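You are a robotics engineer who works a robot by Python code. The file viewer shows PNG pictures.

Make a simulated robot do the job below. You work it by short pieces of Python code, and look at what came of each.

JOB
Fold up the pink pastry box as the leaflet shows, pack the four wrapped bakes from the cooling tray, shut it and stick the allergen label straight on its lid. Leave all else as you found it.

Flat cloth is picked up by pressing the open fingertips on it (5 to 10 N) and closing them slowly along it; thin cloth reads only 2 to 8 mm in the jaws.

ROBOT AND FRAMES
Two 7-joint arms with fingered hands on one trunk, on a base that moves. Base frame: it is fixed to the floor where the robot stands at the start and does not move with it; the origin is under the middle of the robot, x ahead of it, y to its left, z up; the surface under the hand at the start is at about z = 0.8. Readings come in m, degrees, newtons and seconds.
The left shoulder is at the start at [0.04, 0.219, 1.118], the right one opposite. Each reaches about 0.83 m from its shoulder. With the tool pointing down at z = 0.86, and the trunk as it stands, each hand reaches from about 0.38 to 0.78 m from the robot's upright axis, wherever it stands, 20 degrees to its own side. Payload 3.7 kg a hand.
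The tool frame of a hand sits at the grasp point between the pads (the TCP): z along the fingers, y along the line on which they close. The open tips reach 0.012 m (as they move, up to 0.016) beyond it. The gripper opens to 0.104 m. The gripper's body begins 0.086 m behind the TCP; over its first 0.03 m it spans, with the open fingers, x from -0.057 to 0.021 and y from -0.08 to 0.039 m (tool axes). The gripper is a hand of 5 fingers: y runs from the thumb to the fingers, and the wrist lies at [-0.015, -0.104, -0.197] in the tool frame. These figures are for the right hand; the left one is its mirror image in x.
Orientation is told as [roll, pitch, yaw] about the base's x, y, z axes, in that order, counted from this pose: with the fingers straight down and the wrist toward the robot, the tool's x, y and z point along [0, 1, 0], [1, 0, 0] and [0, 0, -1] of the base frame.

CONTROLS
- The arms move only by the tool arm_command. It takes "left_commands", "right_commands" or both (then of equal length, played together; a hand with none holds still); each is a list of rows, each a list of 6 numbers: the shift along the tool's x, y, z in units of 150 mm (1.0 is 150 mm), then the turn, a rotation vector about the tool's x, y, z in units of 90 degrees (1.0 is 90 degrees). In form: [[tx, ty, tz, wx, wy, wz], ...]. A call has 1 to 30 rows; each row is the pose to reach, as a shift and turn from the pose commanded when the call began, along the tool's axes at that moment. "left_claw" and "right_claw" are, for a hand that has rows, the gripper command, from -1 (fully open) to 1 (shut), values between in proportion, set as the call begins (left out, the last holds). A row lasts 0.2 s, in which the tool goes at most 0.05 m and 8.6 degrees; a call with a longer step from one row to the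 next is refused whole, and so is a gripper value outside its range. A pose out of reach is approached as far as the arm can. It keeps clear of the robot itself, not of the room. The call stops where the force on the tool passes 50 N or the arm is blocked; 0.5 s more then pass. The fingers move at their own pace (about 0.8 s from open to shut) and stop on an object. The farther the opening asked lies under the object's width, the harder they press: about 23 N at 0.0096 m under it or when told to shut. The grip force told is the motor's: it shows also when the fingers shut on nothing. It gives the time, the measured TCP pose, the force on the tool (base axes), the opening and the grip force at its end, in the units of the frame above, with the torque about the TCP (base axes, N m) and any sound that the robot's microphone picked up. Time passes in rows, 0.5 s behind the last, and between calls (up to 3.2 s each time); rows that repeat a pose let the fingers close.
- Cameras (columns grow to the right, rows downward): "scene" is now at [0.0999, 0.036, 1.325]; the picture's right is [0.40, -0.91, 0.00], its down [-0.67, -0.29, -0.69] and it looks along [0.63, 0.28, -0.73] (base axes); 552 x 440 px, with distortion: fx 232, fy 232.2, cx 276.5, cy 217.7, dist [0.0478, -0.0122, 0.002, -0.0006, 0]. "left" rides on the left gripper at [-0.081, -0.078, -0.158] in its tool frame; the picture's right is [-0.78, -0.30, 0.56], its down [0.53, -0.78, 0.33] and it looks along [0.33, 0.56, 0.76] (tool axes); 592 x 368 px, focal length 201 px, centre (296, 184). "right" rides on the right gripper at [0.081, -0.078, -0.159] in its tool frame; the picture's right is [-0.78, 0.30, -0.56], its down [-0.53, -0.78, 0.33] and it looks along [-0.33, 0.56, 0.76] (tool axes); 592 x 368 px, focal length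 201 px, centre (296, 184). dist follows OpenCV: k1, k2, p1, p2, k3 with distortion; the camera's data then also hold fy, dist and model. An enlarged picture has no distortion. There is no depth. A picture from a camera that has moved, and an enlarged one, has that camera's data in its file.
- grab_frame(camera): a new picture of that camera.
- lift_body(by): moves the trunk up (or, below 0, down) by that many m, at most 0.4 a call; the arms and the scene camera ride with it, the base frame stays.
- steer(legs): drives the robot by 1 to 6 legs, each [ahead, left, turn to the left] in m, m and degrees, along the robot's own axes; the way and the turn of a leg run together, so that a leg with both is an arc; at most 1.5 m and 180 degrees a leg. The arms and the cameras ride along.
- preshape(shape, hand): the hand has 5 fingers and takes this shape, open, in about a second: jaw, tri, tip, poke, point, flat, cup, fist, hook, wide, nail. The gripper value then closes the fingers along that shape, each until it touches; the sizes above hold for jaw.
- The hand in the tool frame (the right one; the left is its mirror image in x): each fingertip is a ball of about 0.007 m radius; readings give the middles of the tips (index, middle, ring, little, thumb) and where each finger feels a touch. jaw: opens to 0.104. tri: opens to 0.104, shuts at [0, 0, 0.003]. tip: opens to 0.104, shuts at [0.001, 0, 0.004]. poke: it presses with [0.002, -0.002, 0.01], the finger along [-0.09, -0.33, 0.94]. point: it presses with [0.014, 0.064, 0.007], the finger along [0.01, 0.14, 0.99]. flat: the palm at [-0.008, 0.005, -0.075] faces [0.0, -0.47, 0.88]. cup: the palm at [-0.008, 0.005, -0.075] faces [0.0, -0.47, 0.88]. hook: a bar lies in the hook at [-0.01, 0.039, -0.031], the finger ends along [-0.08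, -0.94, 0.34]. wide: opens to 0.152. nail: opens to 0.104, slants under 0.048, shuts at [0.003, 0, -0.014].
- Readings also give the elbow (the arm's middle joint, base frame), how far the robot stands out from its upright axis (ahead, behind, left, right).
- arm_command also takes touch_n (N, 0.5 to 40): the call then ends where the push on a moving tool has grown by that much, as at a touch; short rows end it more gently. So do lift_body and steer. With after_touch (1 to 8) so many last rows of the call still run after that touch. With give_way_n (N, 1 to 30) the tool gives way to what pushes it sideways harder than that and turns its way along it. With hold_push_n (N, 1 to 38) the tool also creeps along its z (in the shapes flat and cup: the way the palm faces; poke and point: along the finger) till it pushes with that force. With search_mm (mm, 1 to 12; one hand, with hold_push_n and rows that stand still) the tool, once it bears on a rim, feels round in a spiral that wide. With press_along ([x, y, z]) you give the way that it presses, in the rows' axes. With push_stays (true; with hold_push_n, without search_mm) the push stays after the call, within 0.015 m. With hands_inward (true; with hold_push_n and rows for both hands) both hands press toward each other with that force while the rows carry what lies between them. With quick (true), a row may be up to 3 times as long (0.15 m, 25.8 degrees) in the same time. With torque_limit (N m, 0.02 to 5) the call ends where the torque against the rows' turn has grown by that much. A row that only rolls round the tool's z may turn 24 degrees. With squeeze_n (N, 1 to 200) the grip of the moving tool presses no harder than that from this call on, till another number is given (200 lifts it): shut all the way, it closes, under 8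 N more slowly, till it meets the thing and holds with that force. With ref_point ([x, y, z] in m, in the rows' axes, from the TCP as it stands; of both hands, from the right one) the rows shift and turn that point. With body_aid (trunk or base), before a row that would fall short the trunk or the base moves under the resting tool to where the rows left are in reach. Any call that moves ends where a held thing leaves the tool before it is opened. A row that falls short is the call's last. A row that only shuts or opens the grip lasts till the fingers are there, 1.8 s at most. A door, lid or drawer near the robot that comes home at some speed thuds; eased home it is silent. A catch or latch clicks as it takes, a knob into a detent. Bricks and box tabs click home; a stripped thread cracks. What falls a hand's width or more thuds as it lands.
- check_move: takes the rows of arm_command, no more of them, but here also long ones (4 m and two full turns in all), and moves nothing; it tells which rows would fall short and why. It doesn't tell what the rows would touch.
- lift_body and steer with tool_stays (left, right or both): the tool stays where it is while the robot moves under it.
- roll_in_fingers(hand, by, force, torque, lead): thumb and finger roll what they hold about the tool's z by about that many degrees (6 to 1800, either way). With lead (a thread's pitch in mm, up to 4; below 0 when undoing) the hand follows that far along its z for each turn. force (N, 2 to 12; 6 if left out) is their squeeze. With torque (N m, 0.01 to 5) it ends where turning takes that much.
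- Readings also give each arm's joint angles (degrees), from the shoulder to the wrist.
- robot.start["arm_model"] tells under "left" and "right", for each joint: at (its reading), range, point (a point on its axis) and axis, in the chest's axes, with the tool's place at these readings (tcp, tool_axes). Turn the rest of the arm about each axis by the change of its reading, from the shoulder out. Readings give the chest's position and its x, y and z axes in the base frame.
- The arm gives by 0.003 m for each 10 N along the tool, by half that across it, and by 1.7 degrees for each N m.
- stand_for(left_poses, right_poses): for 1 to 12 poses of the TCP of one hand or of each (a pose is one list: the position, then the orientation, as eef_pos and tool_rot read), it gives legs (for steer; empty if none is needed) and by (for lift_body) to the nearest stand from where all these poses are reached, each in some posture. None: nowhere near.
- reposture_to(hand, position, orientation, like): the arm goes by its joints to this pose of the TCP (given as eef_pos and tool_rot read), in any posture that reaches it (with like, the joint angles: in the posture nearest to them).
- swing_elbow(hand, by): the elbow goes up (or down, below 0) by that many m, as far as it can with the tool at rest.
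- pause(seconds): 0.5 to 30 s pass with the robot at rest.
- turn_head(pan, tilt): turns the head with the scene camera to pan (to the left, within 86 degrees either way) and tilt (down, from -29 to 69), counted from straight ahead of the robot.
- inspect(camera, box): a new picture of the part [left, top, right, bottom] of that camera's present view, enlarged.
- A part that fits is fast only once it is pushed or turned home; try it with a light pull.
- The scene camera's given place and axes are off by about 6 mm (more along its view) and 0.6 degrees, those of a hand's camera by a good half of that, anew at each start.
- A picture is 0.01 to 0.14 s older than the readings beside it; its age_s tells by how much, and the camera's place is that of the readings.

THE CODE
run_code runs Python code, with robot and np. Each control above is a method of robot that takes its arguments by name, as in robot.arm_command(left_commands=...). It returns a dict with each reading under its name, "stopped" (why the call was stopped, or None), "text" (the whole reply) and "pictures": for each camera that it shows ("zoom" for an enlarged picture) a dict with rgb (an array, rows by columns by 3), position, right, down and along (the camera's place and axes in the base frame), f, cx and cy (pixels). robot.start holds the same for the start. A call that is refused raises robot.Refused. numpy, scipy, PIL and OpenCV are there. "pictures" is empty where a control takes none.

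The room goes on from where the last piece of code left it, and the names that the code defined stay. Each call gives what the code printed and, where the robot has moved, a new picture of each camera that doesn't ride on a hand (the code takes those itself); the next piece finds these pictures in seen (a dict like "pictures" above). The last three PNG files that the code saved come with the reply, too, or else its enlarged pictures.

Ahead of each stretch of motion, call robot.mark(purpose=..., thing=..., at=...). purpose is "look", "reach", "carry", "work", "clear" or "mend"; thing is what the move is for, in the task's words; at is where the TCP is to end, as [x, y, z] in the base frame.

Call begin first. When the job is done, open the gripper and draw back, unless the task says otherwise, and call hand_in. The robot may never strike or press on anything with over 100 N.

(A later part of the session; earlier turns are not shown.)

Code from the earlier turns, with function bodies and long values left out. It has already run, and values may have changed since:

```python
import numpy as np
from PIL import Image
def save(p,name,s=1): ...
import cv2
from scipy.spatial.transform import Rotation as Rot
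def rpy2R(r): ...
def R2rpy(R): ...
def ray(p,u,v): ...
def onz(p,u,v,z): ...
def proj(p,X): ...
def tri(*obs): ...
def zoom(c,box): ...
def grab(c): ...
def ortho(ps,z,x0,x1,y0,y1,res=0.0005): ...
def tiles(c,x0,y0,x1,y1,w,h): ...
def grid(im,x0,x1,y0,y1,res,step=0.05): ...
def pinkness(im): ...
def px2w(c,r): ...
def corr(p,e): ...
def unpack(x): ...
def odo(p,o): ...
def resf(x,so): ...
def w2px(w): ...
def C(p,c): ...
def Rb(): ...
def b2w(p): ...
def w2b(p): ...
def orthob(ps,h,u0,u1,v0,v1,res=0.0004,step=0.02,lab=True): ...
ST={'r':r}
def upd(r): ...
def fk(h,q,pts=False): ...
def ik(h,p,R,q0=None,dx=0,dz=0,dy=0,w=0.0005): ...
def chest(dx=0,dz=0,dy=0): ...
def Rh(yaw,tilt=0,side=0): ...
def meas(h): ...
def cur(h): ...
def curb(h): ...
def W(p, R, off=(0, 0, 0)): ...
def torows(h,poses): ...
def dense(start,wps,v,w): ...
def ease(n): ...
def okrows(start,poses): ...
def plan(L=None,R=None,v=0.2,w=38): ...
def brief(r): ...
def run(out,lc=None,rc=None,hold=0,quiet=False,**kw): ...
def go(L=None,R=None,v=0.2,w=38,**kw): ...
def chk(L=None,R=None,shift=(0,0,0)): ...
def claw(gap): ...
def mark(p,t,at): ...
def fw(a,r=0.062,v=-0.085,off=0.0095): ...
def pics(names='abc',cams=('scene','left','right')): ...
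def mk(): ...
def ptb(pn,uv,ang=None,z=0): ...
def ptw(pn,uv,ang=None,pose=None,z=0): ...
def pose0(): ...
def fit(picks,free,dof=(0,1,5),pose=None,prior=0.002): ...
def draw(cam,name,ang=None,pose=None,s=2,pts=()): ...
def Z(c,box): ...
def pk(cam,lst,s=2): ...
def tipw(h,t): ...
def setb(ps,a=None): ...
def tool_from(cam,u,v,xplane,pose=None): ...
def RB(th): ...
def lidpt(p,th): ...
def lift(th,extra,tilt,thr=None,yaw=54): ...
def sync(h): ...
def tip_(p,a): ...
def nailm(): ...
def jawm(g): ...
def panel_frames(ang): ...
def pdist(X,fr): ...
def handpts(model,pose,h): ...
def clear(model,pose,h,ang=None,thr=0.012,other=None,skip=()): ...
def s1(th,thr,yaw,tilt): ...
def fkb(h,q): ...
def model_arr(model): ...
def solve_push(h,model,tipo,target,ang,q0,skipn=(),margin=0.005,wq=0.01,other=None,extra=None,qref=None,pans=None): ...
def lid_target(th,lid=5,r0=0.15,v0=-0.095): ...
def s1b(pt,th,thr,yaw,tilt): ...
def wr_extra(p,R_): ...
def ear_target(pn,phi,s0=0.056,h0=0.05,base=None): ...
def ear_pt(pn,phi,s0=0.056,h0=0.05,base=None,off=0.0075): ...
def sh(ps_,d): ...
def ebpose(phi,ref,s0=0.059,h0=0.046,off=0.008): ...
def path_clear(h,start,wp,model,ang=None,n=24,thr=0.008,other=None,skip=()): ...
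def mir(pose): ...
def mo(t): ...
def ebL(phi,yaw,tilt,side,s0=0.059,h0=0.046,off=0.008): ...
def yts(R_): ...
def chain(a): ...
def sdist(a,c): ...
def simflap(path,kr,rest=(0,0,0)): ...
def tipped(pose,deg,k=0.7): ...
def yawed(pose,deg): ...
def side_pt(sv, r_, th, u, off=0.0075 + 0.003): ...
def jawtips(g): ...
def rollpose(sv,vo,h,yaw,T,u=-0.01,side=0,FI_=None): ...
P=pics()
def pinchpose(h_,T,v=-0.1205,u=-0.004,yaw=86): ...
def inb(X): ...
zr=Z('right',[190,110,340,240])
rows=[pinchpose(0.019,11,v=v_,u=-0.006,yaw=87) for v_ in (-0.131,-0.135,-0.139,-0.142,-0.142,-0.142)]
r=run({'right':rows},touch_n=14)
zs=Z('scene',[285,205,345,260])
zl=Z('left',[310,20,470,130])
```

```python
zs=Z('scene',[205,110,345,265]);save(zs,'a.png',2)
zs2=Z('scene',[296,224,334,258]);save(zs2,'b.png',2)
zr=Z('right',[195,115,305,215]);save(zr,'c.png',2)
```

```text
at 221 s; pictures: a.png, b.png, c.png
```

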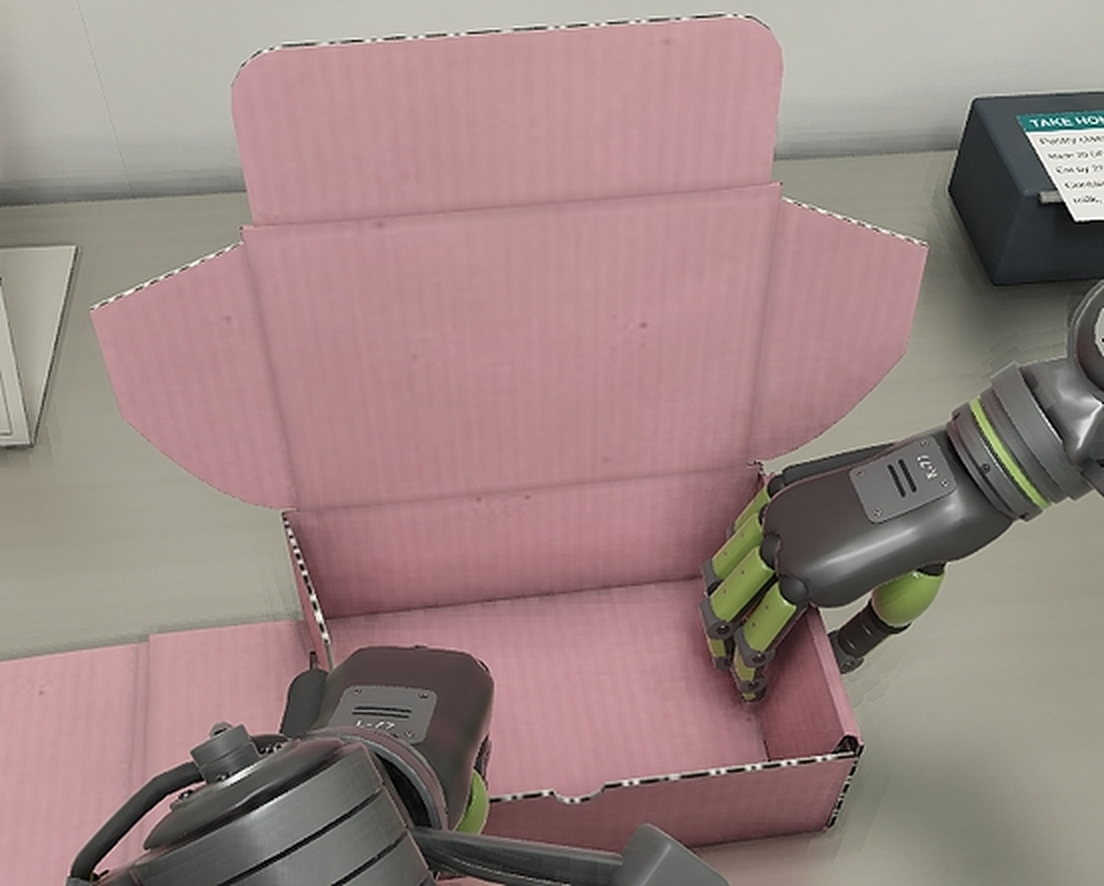

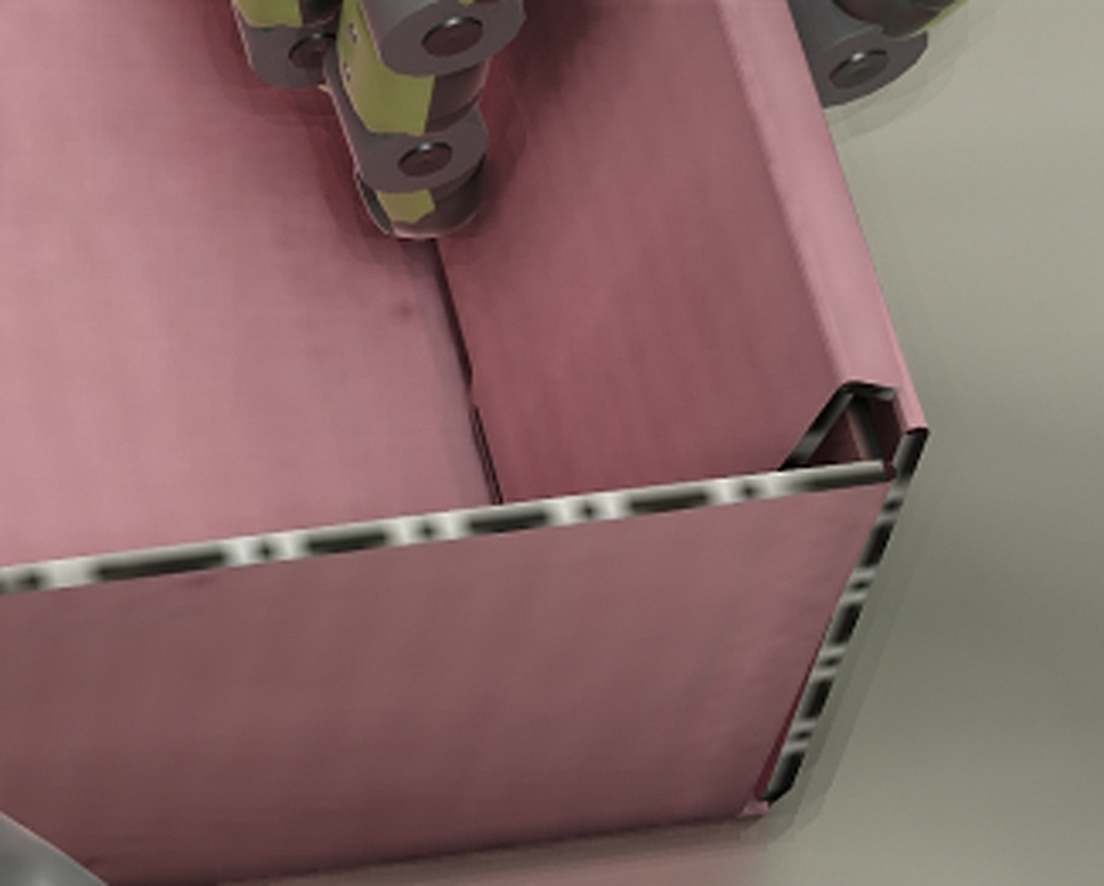

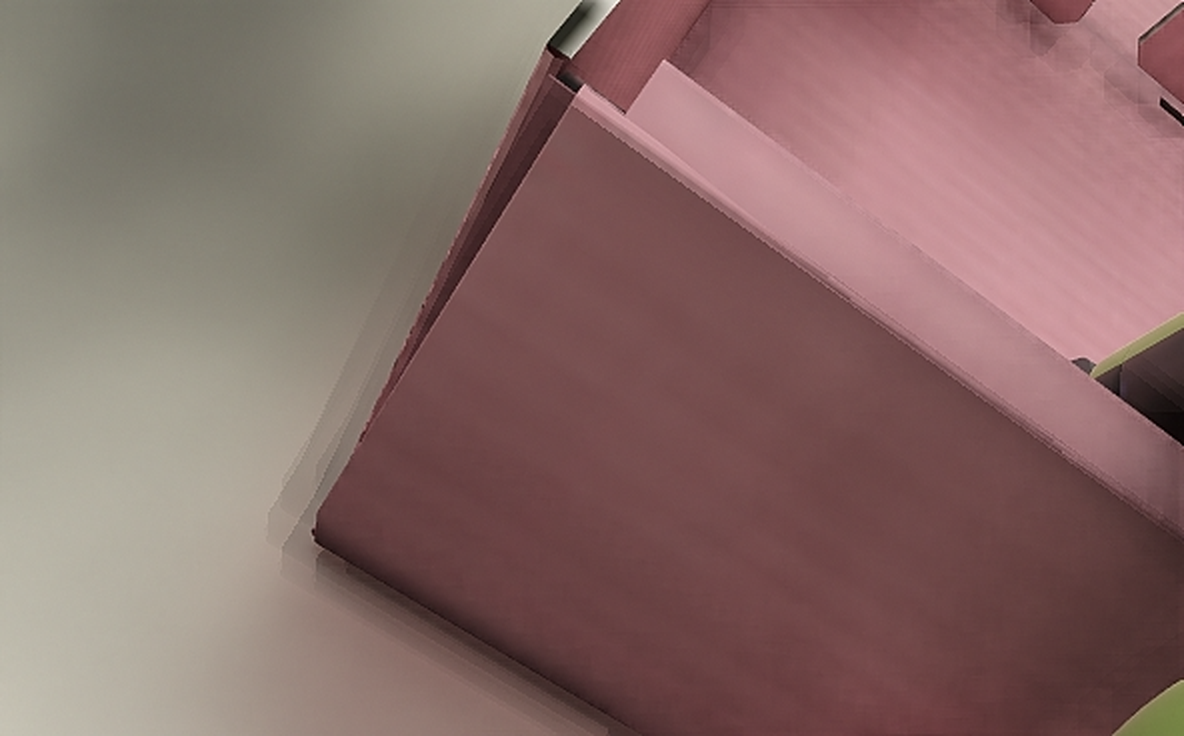

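```python
picks=pk(zs,[(285,512,'B',(0.157,0.1205)),(150,635,'oL',(0.08,0.202)),(241,227,'lid',(0.31,0.1125)),(780,183,'lid',(0.31,-0.1125)),(762,464,'B',(0.157,-0.1205))])+pk(zs2,[(884,463,'F',(-0.157,-0.1205)),(908,434,'oR',(-0.08,-0.202)),(853,397,'sR',(-0.076,-0.209)),(768,793,'oR',(-0.08,-0.124))])+pk(zr,[(568,57,'F',(-0.157,-0.1205))])
ps,a=fit(picks,['F','B','oR','sR'],dof=(0,1,5))
Rbx=Rot.from_euler('z',ps[5],degrees=True).as_matrix()
for nm,cam,uv in [('tab root F',zs2,(471,375)),('tab dark',zs2,(476,407)),('edge',zs2,(438,243))]:
    print(nm,[inb(onz(cam,(uv[0]+.5)/2-.5,(uv[1]+.5)/2-.5,0.8035+h)).round(4).tolist() for h in (0,0.002)])
for i in (0,1,2,4): print(inb(tipw('right',ST['r']['right_fingertips'][i])).round(4))
def px(cam,u,v): return (cam,(u+.5)/2-.5,(v+.5)/2-.5)
```

```text
pose [ 0.479   0.3251  0.8035  0.      0.     14.7455] {'F': 83.5, 'B': 81.8, 'oR': 88.0, 'sR': 112.6} res mm [0.3 1.7 2.4 2.4 1.1 1.1 2.3 0.7 2.4 2.3]
tab root F [[-0.024, -0.1053, 0.0], [-0.0252, -0.1047, 0.002]]
tab dark [[-0.0282, -0.1048, 0.0], [-0.0294, -0.1043, 0.002]]
edge [[-0.0063, -0.1057, 0.0], [-0.0076, -0.1051, 0.002]]
[-0.0099 -0.0999  0.0186]
[ 0.0059 -0.0987  0.0193]
[ 0.0238 -0.0996  0.0219]
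[-0.0045 -0.1288  0.0177]
at 221 s; pictures: none, as the robot has not moved
```

```python
a['sR']=82.;a['iR']=91.;setb(ps,a)
sync('left');sync('right');print(curb('left')[0],w2b(cur('left')[0]),curb('right')[0],w2b(cur('right')[0]),yts(curb('right')[1]))
pl=curb('left')[0]
Ln=(b2w([pl[0]+0.005,pl[1]-0.001,0.0505]),Rb()@Rh(-12,4))
Rn=pinchpose(0.0165,4,v=-0.1125,u=-0.005,yaw=89)
mark('work','inner right wall of the box (pinch till the tabs click)',Rn[0])
r=go(L=[Ln],R=[Rn],rc=claw(0.028),v=0.03,w=15)
print(ST['r']['right_fingertips'])
zs=Z('scene',[285,205,345,260]);save(zs,'a.png',2)
zl=Z('left',[310,20,470,130]);save(zl,'b.png',2)
```

```text
[-0.0858  0.0572  0.0546] [-0.0877  0.0625  0.0522] [-0.0033 -0.1215  0.0191] [ 0.0005 -0.1293  0.0197] [91.9545 11.      0.7   ]
t=222.3 stopped=None
 l p=[-0.0803  0.0548  0.0545] rpy=[  0.4  -3.6 -11.9] F=[-0.5  1.9  9. ] gap=0.0001 gf=20.4 q=[  30   22  -59  128    2 -101   59]
 r p=[-0.0042 -0.1151  0.0164] rpy=[-0.6 -3.6 87.6] F=[ 0.4 -4.1  2.6] gap=0.0288 gf=0.1 q=[ 45  31 -47  79  87 -78 -66]
 # left_touch: [[-0.0062, 0.001, 0.0044], [0.0101, -0.0017, 0.0029], [0.0267, -0.005, -0.0002], -, [-0.0015, -0.0031, 0.0023]]
 # right_touch: [-, [-0.0105, 0.0187, 0.0061], -, -, [0.0017, -0.0092, 0.0024]]
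 # left joints allow a turn about the tool's z of: [260.0, -20.0]
 # right joints allow a turn about the tool's z of: [150.0, -120.0]
[[0.0048, 0.0253, 0.0058], [-0.0099, 0.026, 0.005], [-0.0278, 0.0253, 0.0], [-0.042, 0.0245, -0.0121], [0.0006, -0.0168, 0.0024]]
at 222 s; pictures: scene, a.png, b.png
```

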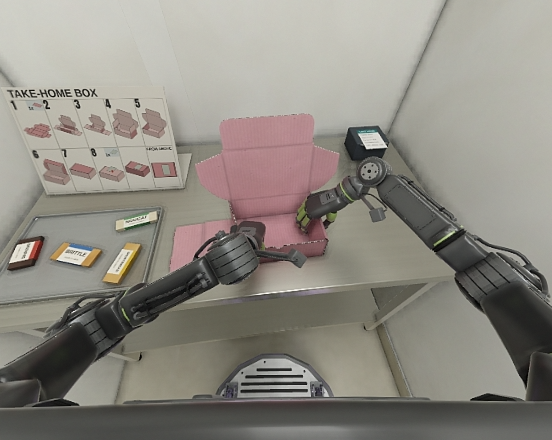

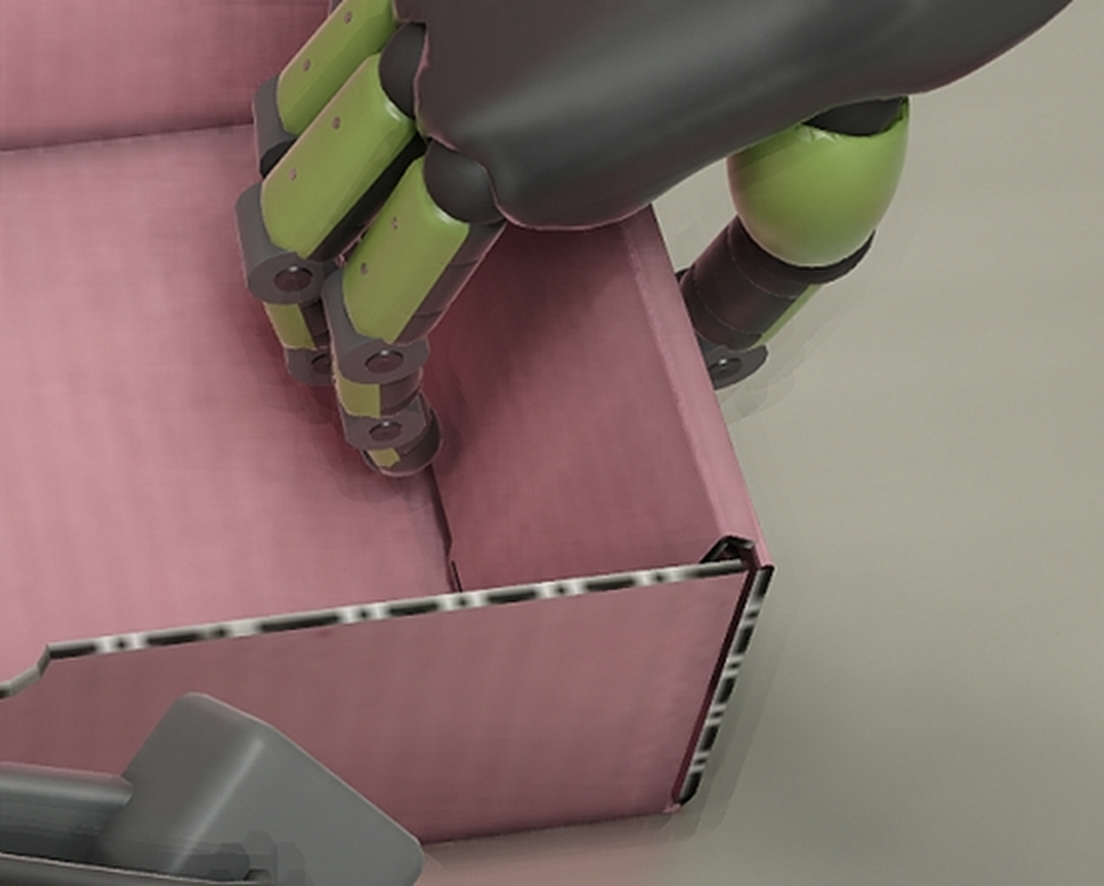

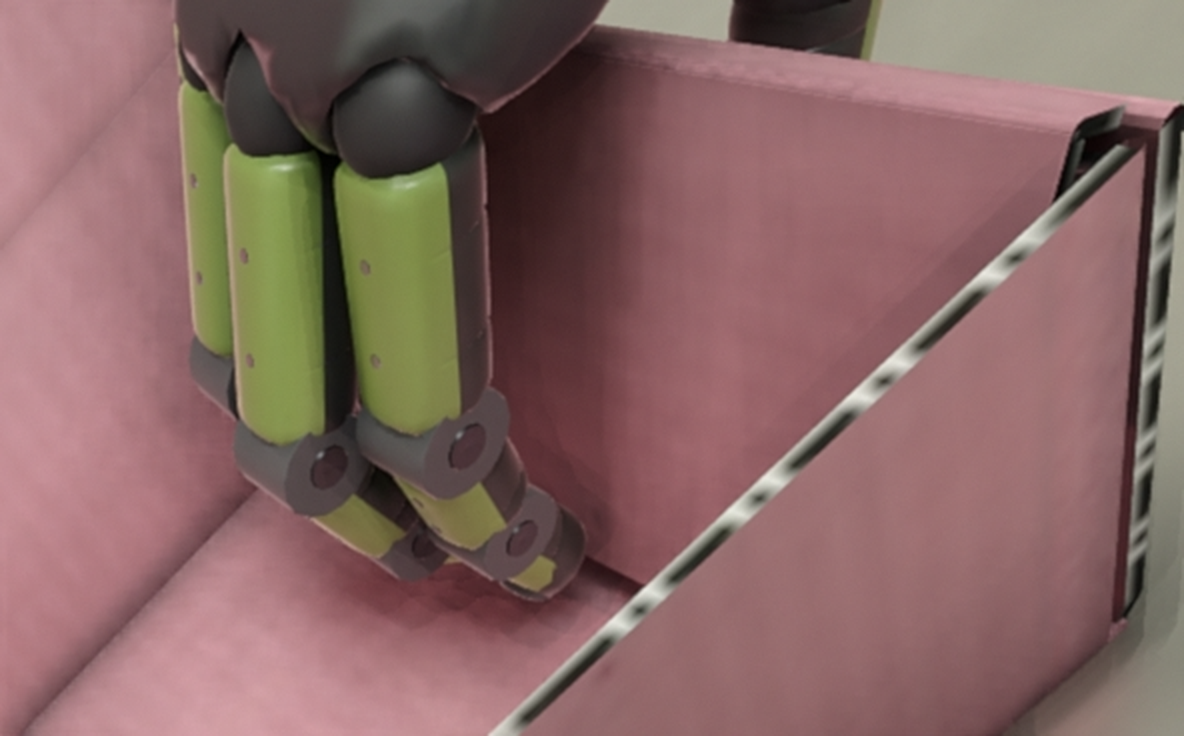

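```python
sync('right')
Rn=pinchpose(0.0165,4,v=-0.1135,u=-0.005,yaw=89)
r=run({'right':[Rn]*8},rc=1,squeeze_n=200)
print(ST['r']['right_fingertips'])
zs=Z('scene',[285,205,345,260]);save(zs,'a.png',2)
zl=Z('left',[310,20,470,130]);save(zl,'b.png',2)
```

```text
t=224.3 stopped=None
 l p=[-0.0801  0.0551  0.0542] rpy=[  0.3  -3.4 -11.8] F=[-1.4  2.9  8.9] gap=0.0001 gf=20.3 q=[  30   22  -59  128    2 -102   59]
 r p=[-0.0051 -0.1148  0.0134] rpy=[ 0.4 -3.7 89.4] F=[ 2.5 -3.9  0. ] gap=0.0114 gf=22.8 q=[ 46  30 -47  77  88 -80 -68]
 # left_mean force: [-1.27, 1.57, 9.08]
 # left_touch: [[-0.0047, 0.0016, 0.0044], [0.0099, -0.0024, 0.0042], [0.0267, -0.0057, -0.0005], -, [0.0012, -0.0028, 0.0018]]
 # right_mean force: [2.33, -2.61, -0.15]
 # right_touch: [[0.0045, 0.0045, 0.0022], [-0.0112, 0.005, 0.0008], [-0.0282, 0.0051, -0.0014], [-0.0428, 0.0062, -0.0123], [-0.0003, -0.0055, 0.0005]]
 # right joints allow a turn about the tool's z of: [150.0, -120.0]
[[0.0051, 0.0074, 0.0024], [-0.0107, 0.0105, 0.0022], [-0.0275, 0.0112, -0.0014], [-0.0433, 0.011, -0.0119], [-0.0008, -0.0101, 0.0008]]
at 224 s; pictures: scene, a.png, b.png
```

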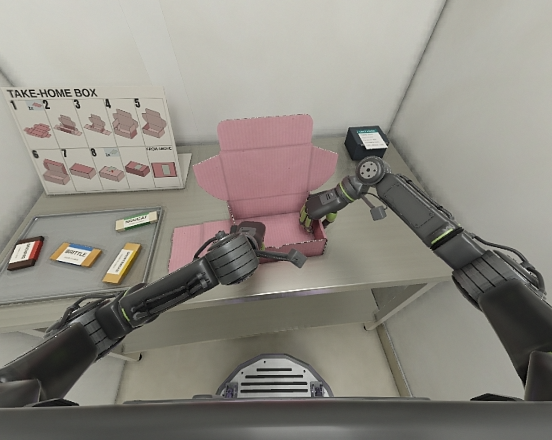

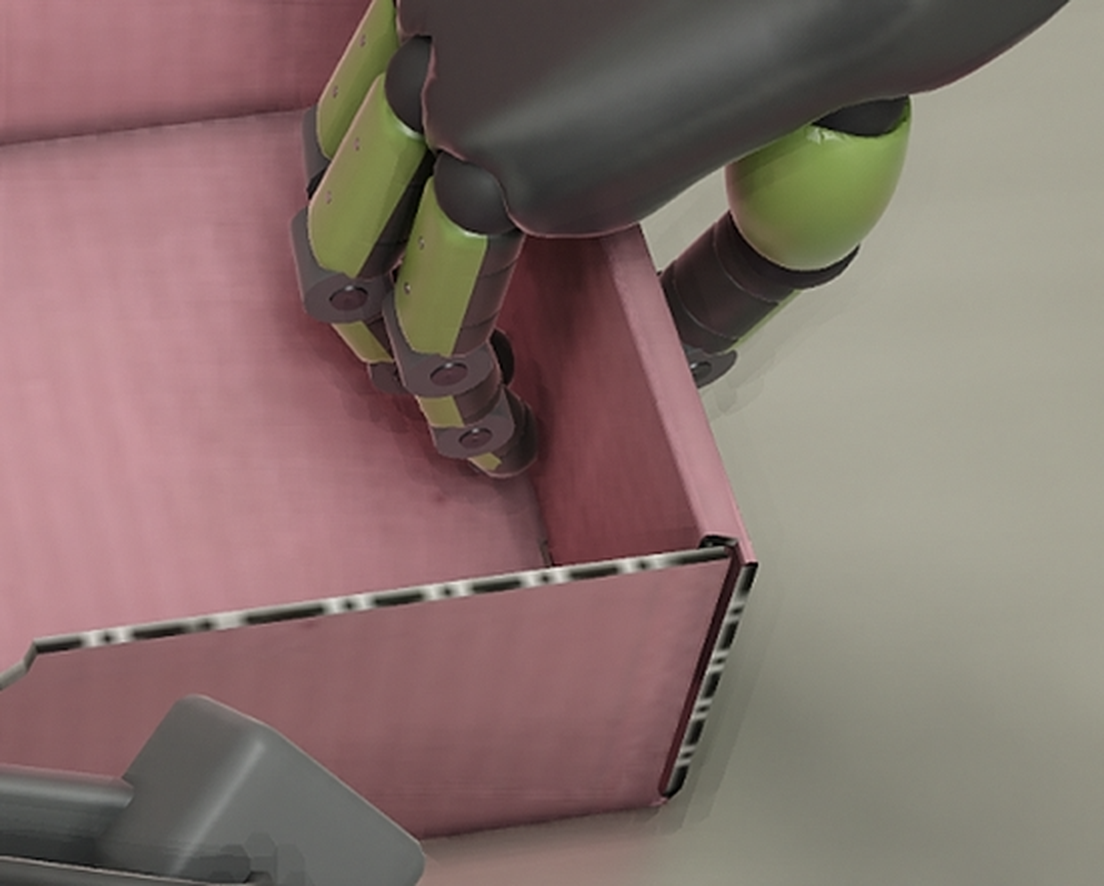

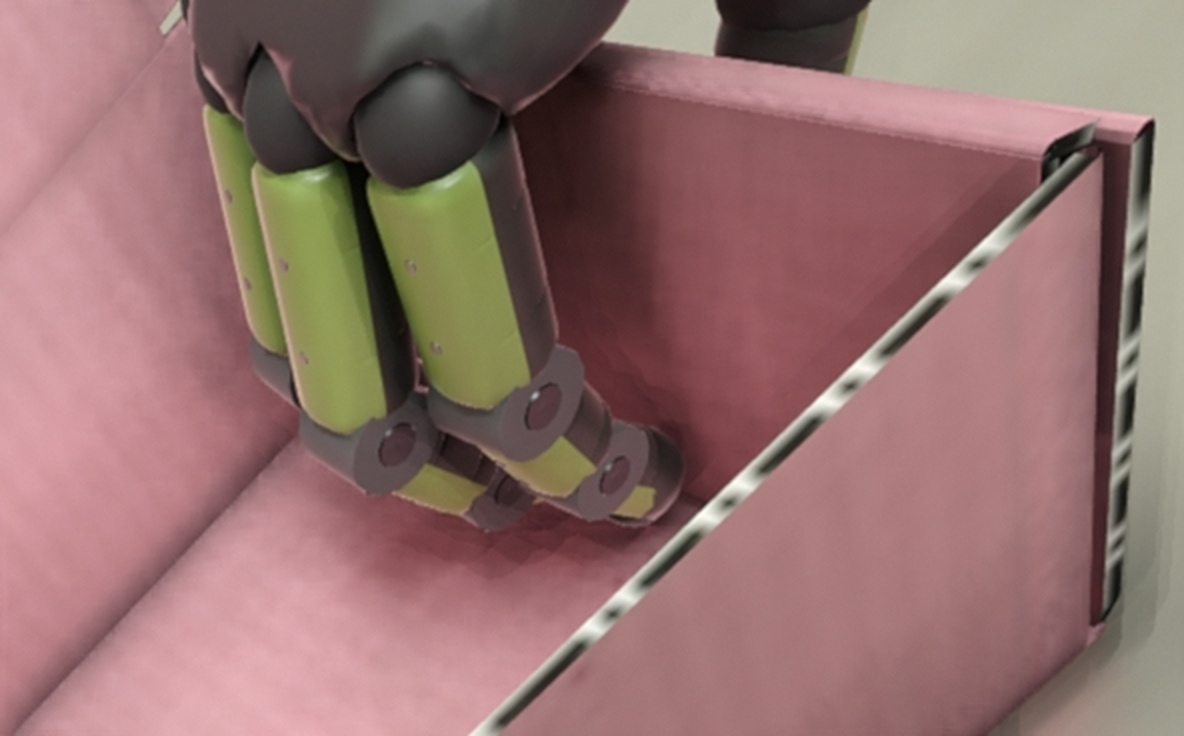

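```python
print([k for k in r.keys()]);print(r['text'][:200]);print(r['text'][-700:])
zs2=Z('scene',[296,224,334,258]);save(zs2,'b.png',2)
P['s']=C(grab('scene'),'scene');save(P['s'],'a.png',2)
```

```text
['stopped', 'text', 'clock', 'left_eef_pos', 'left_tool_rot', 'left_contact_force', 'left_mean force', 'left_wrist_torque', 'left_finger_gap', 'left_finger_force', 'left_shape', 'left_fingertips', 'left_touch', 'left_joint angles', 'left_elbow', 'right_eef_pos', 'right_tool_rot', 'right_contact_force', 'right_mean force', 'right_wrist_torque', 'right_finger_gap', 'right_finger_force', 'right_shape', 'right_fingertips', 'right_touch', 'right_joint angles', 'right_elbow', "right joints allow a turn about the tool's z of", 'trunk travel left (down, up)', 'robot x, y, heading', 'stands out', 'chest position', 'chest axes', 'head pan, tilt', 'pictures']
clock: 224.3
left_eef_pos: [0.3875, 0.358, 0.8577]
left_tool_rot: [0.3, -3.4, 2.9]
left_contact_force: [-2.1, 2.4, 8.9]
left_mean force: [-1.27, 1.57, 9.08]
left_wrist_torque: [-0.01, 0.02, -0.02]
lef
 0.0022], [-0.0275, 0.0112, -0.0014], [-0.0433, 0.011, -0.0119], [-0.0008, -0.0101, 0.0008]]
right_touch: [[0.0045, 0.0045, 0.0022], [-0.0112, 0.005, 0.0008], [-0.0282, 0.0051, -0.0014], [-0.0428, 0.0062, -0.0123], [-0.0003, -0.0055, 0.0005]]
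right_joint angles: [46.1, 30.2, -47.1, 77.1, 87.7, -79.6, -68.2]
right_elbow: [0.3047, -0.0658, 0.9962]
right joints allow a turn about the tool's z of: [150.0, -120.0]
trunk travel left (down, up): [-0.415, 0.056]
robot x, y, heading: [0.0087, 0.2687, 7.1]
stands out: [0.566, 0.333, 0.39, 0.446]
chest position: [0.0113, 0.2665, 1.1783]
chest axes: [[0.9924, 0.123, -0.0015], [-0.123, 0.9924, 0.0008], [0.0016, -0.0006, 1.0]]
head pan, tilt: [-0.1, 52.0]
at 224 s; pictures: b.png, a.png
```

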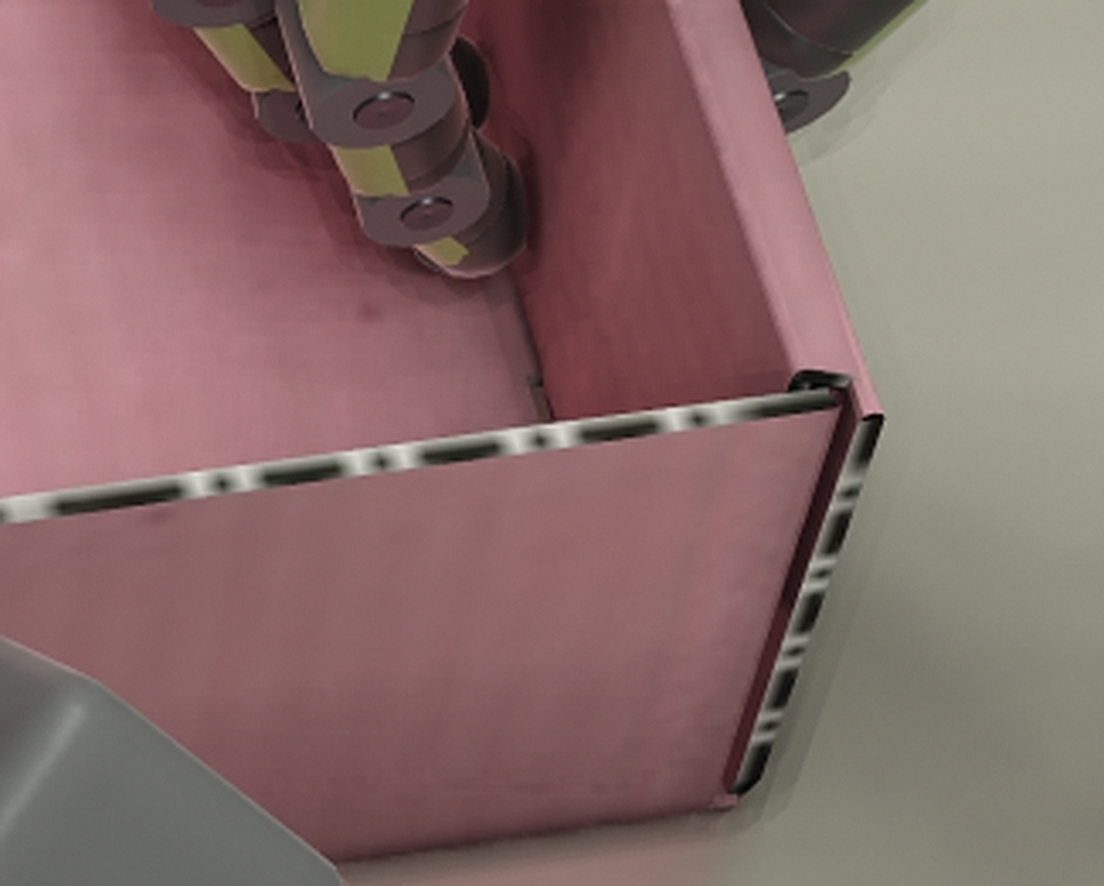

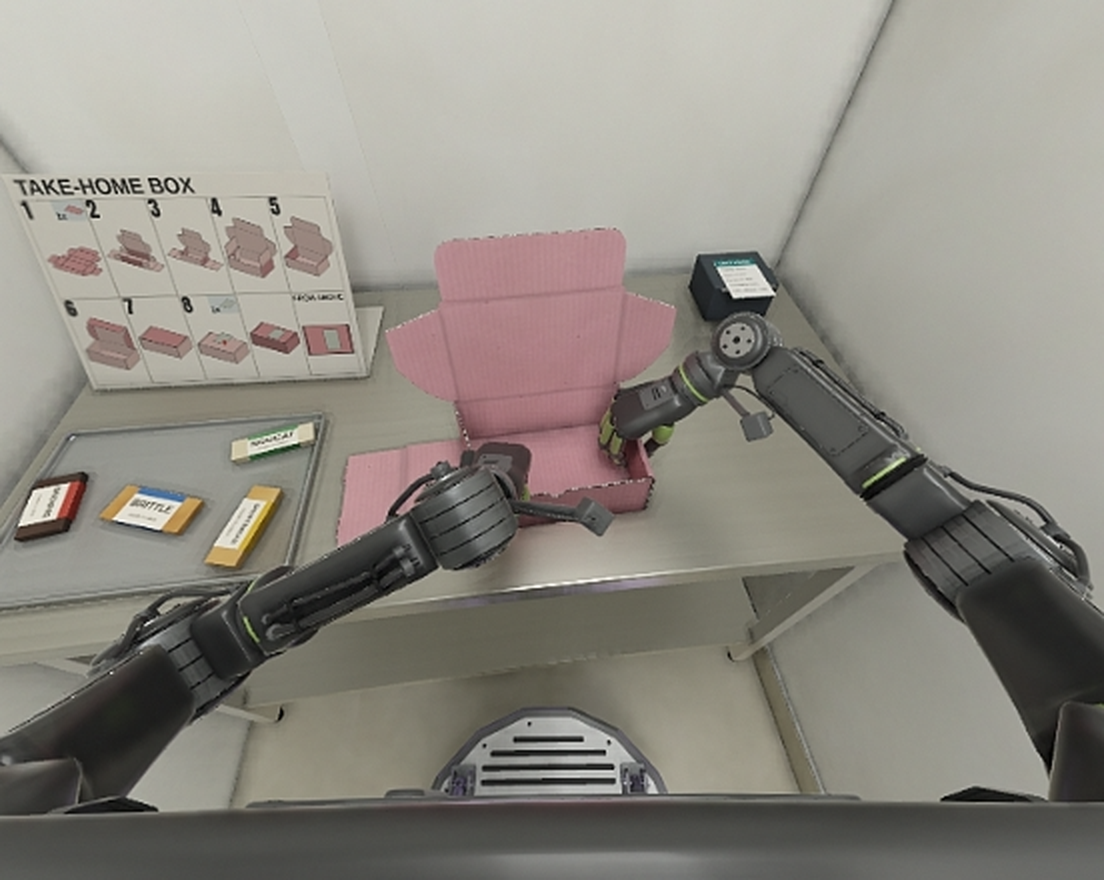

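```python
sync('right')
Rn=pinchpose(0.018,4,v=-0.1165,u=-0.005,yaw=89)
mark('clear','inner right wall of the box',Rn[0])
r=run({'right':[Rn]*2},rc=claw(0.04))
print(ST['r']['right_fingertips'])
zs=Z('scene',[285,205,345,260]);save(zs,'a.png',2)
zl=Z('left',[310,20,470,130]);save(zl,'b.png',2)
```

```text
t=225.3 stopped=None
 l p=[-0.08    0.0549  0.0542] rpy=[  0.3  -3.7 -11.8] F=[0.2 1.4 9.1] gap=0.0001 gf=20.3 q=[  30   22  -59  128    2 -101   59]
 r p=[-0.0052 -0.1158  0.016 ] rpy=[-0.1 -4.1 89.1] F=[-0.2  0.1  0.2] gap=0.0387 gf=0.1 q=[ 46  31 -47  78  88 -79 -68]
 # left_touch: [[-0.0048, 0.001, 0.0038], [0.0095, -0.0018, 0.0028], [0.0259, -0.0051, 0.0005], -, [0.0007, -0.0035, 0.002]]
 # right_touch: [-, -, [-0.0276, 0.0208, 0.0007], -, -]
 # right joints allow a turn about the tool's z of: [150.0, -120.0]
[[0.005, 0.0285, 0.0023], [-0.0109, 0.0264, 0.0032], [-0.0268, 0.0252, -0.0004], [-0.0412, 0.0249, -0.0119], [0.0005, -0.0272, 0.0024]]
at 225 s; pictures: scene, a.png, b.png
```

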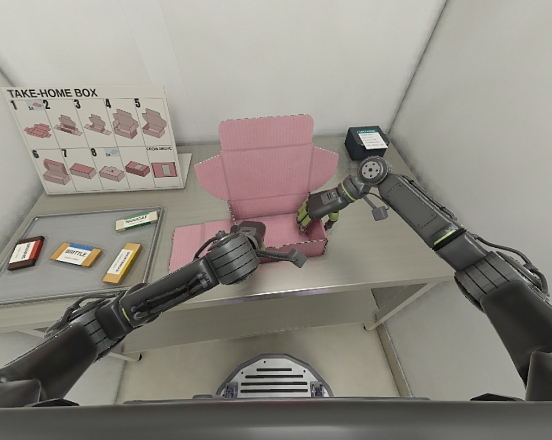

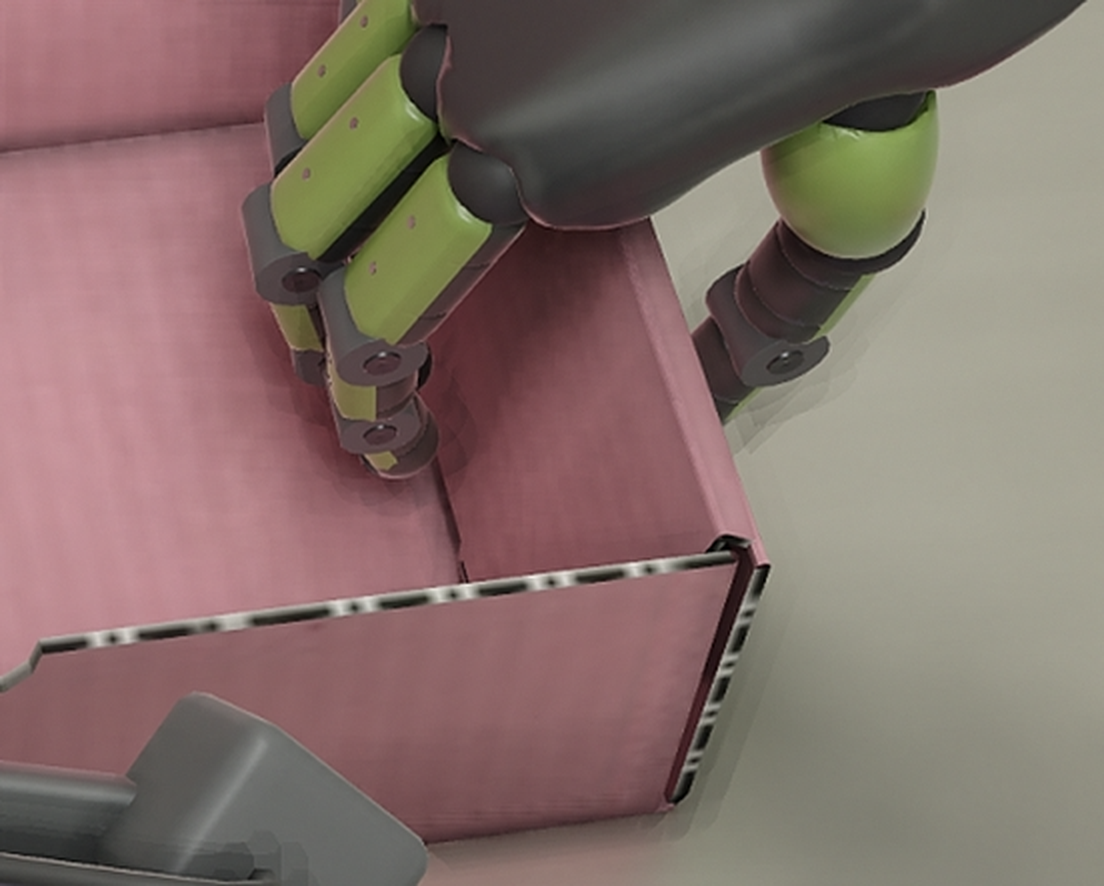

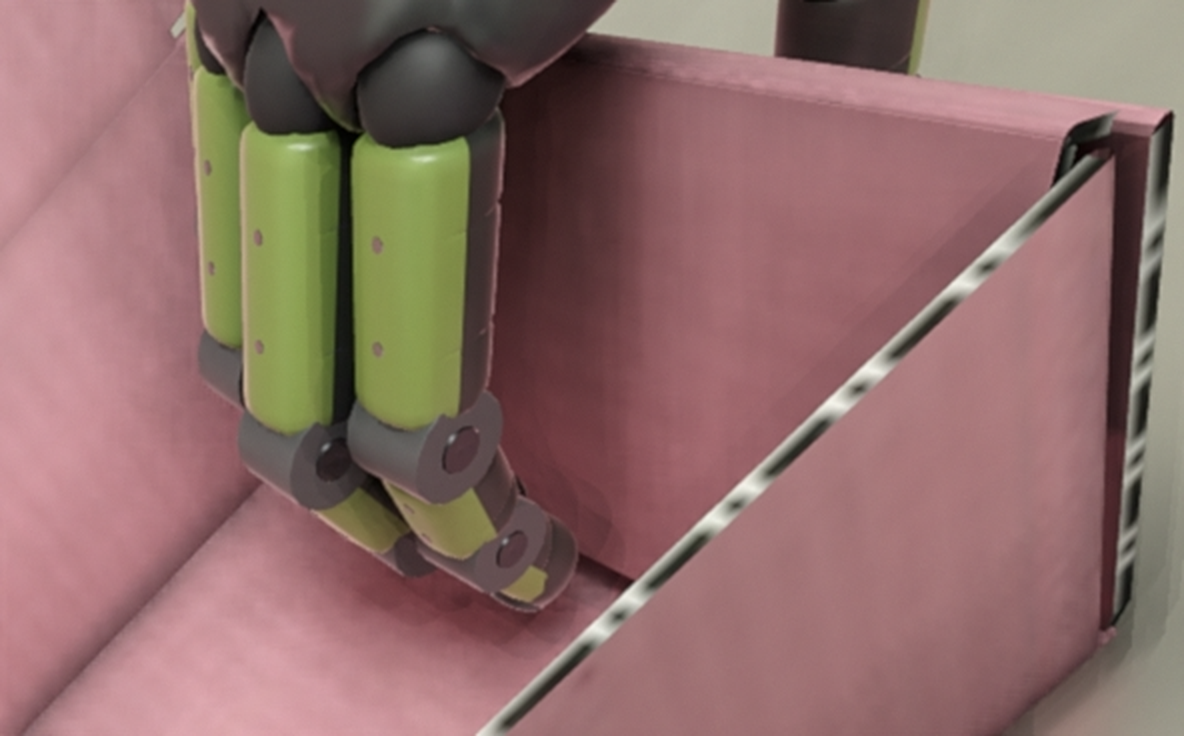

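```python
Sp=P['s'];Sn=C(grab('scene'),'scene')
def crop(p,box,s):
    return cv2.resize(p['rgb'][box[1]:box[3],box[0]:box[2]],None,fx=s,fy=s,interpolation=cv2.INTER_CUBIC)
Image.fromarray(np.hstack([crop(Sp,(185,105,350,275),4),crop(Sn,(185,105,350,275),4)])).save('a.png')
zl=Z('left',[280,0,400,80]);save(zl,'b.png',2)
save(C(grab('right'),'right'),'c.png',2)
```

```text
at 225 s; pictures: a.png, b.png, c.png
```

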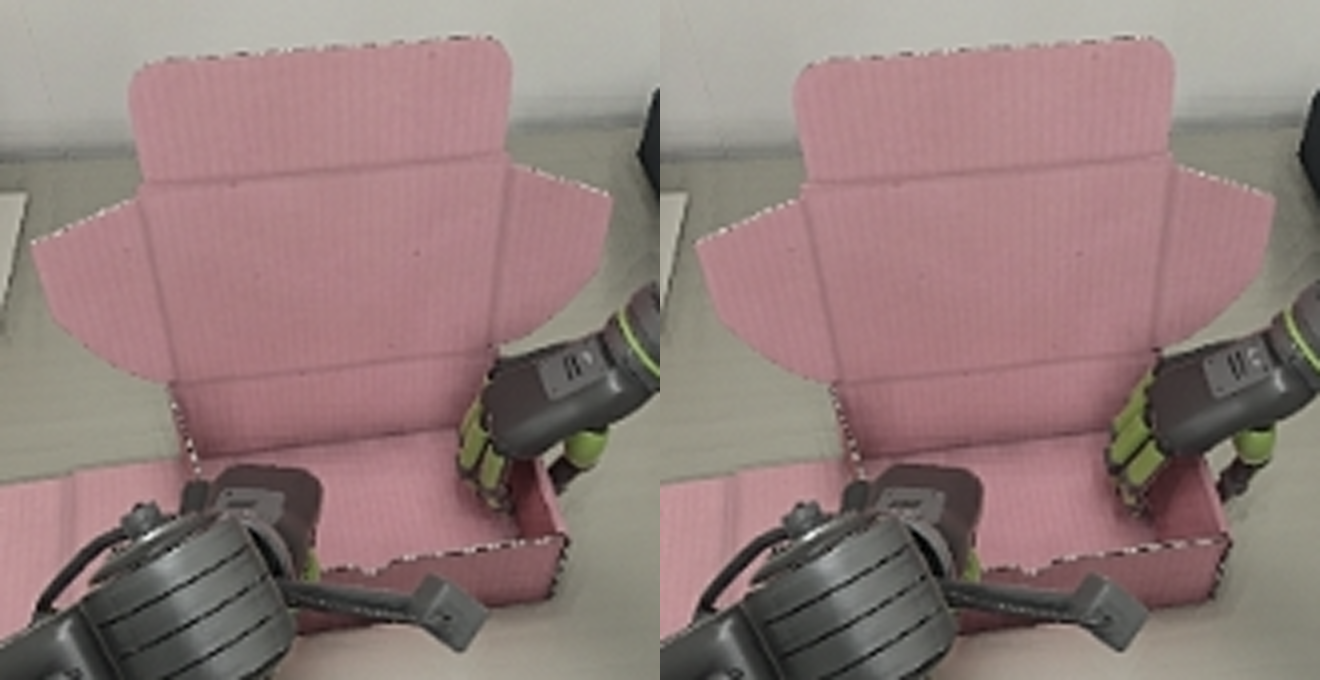

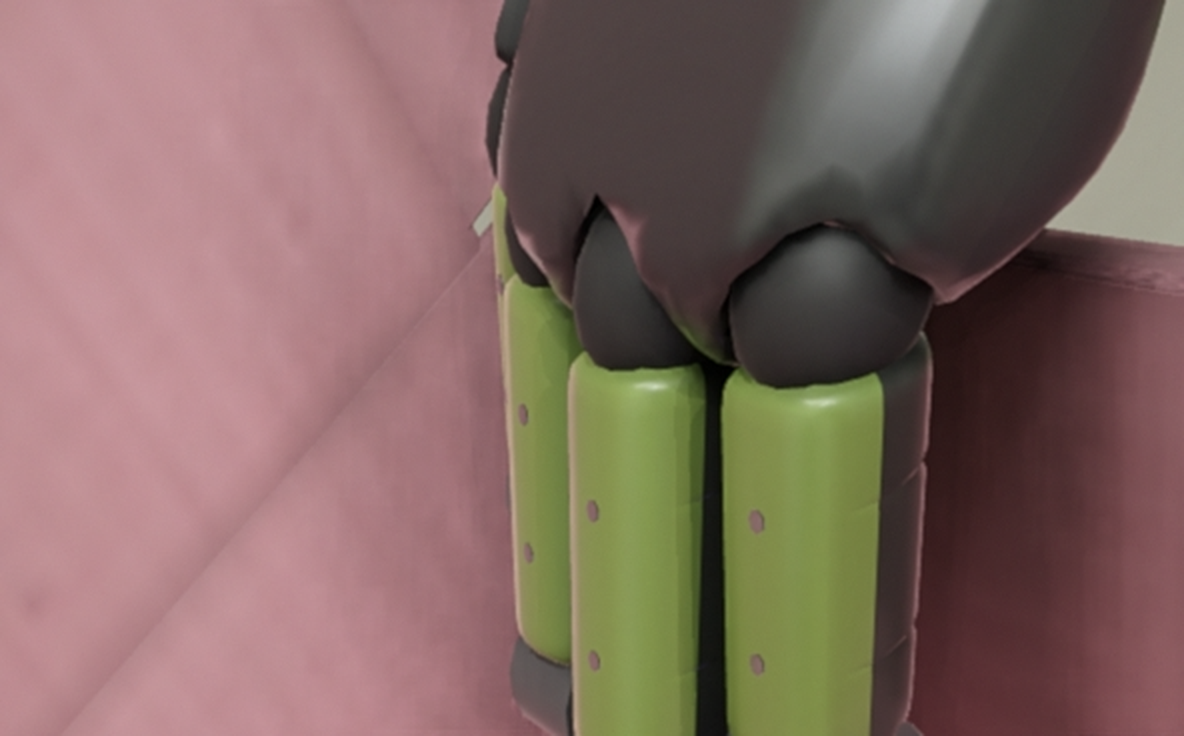

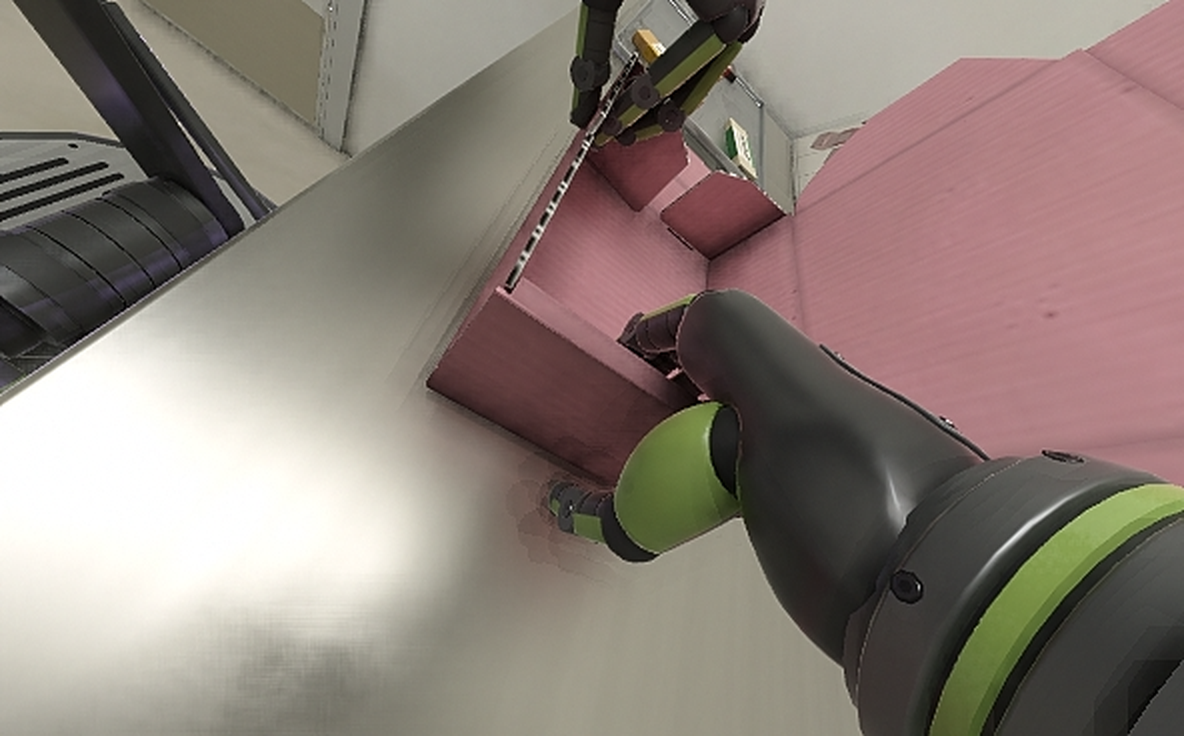

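```python
sync('right');sync('left')
Ln=sh(cur('left'),(-0.002,0,0))
Rn=pinchpose(0.016,4,v=-0.1155,u=-0.005,yaw=89)
mark('work','inner right wall of the box (pinch till the tabs click)',Rn[0])
r=run({'right':[Rn]*7,'left':[Ln]*7},rc=1,squeeze_n=200)
print(ST['r']['right_fingertips'])
zs2=Z('scene',[296,224,334,258]);save(zs2,'a.png',2)
if r['right_finger_gap']<0.014:
    rows=[pinchpose(h_,T,v=-0.1165,u=-0.005,yaw=89) for h_,T in [(0.013,3),(0.010,1.5),(0.007,0),(0.005,-1),(0.005,-1),(0.005,-1)]]
    r=run({'right':rows})
    print(ST['r']['right_fingertips'],r['right_wrist_torque'])
    zs3=Z('scene',[296,224,334,258]);save(zs3,'b.png',2)
zl=Z('left',[310,20,470,130]);save(zl,'c.png',2)
```

```text
t=227.3 stopped=None
 l p=[-0.0811  0.0556  0.0542] rpy=[  0.3  -3.8 -11.7] F=[-0.5  3.   8.4] gap=0.0001 gf=23.2 q=[  29   22  -59  128    2 -102   59]
 r p=[-0.0051 -0.1209  0.0142] rpy=[ 0.1 -3.8 88.9] F=[ 1.2 -6.1  0.1] gap=0.0209 gf=23.3 q=[ 46  31 -47  78  88 -79 -68]
 # left_mean force: [0.89, 1.48, 8.29]
 # left_touch: [[-0.0054, 0.0008, 0.0047], [0.0102, -0.0018, 0.0041], [0.0262, -0.0049, -0.0014], -, [0.0009, -0.0027, 0.0017]]
 # right_mean force: [0.01, 0.51, 0.13]
 # right_touch: [[0.0062, 0.0154, 0.0037], -, -, -, [-0.0005, -0.0012, 0.0028]]
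 # left joints allow a turn about the tool's z of: [260.0, -20.0]
 # right joints allow a turn about the tool's z of: [150.0, -120.0]
[[0.0062, 0.0201, 0.003], [-0.0104, 0.0252, 0.0028], [-0.0281, 0.0242, 0.0001], [-0.0418, 0.0224, -0.012], [-0.0001, -0.0064, 0.0017]]
at 227 s; pictures: scene, a.png, c.png
```

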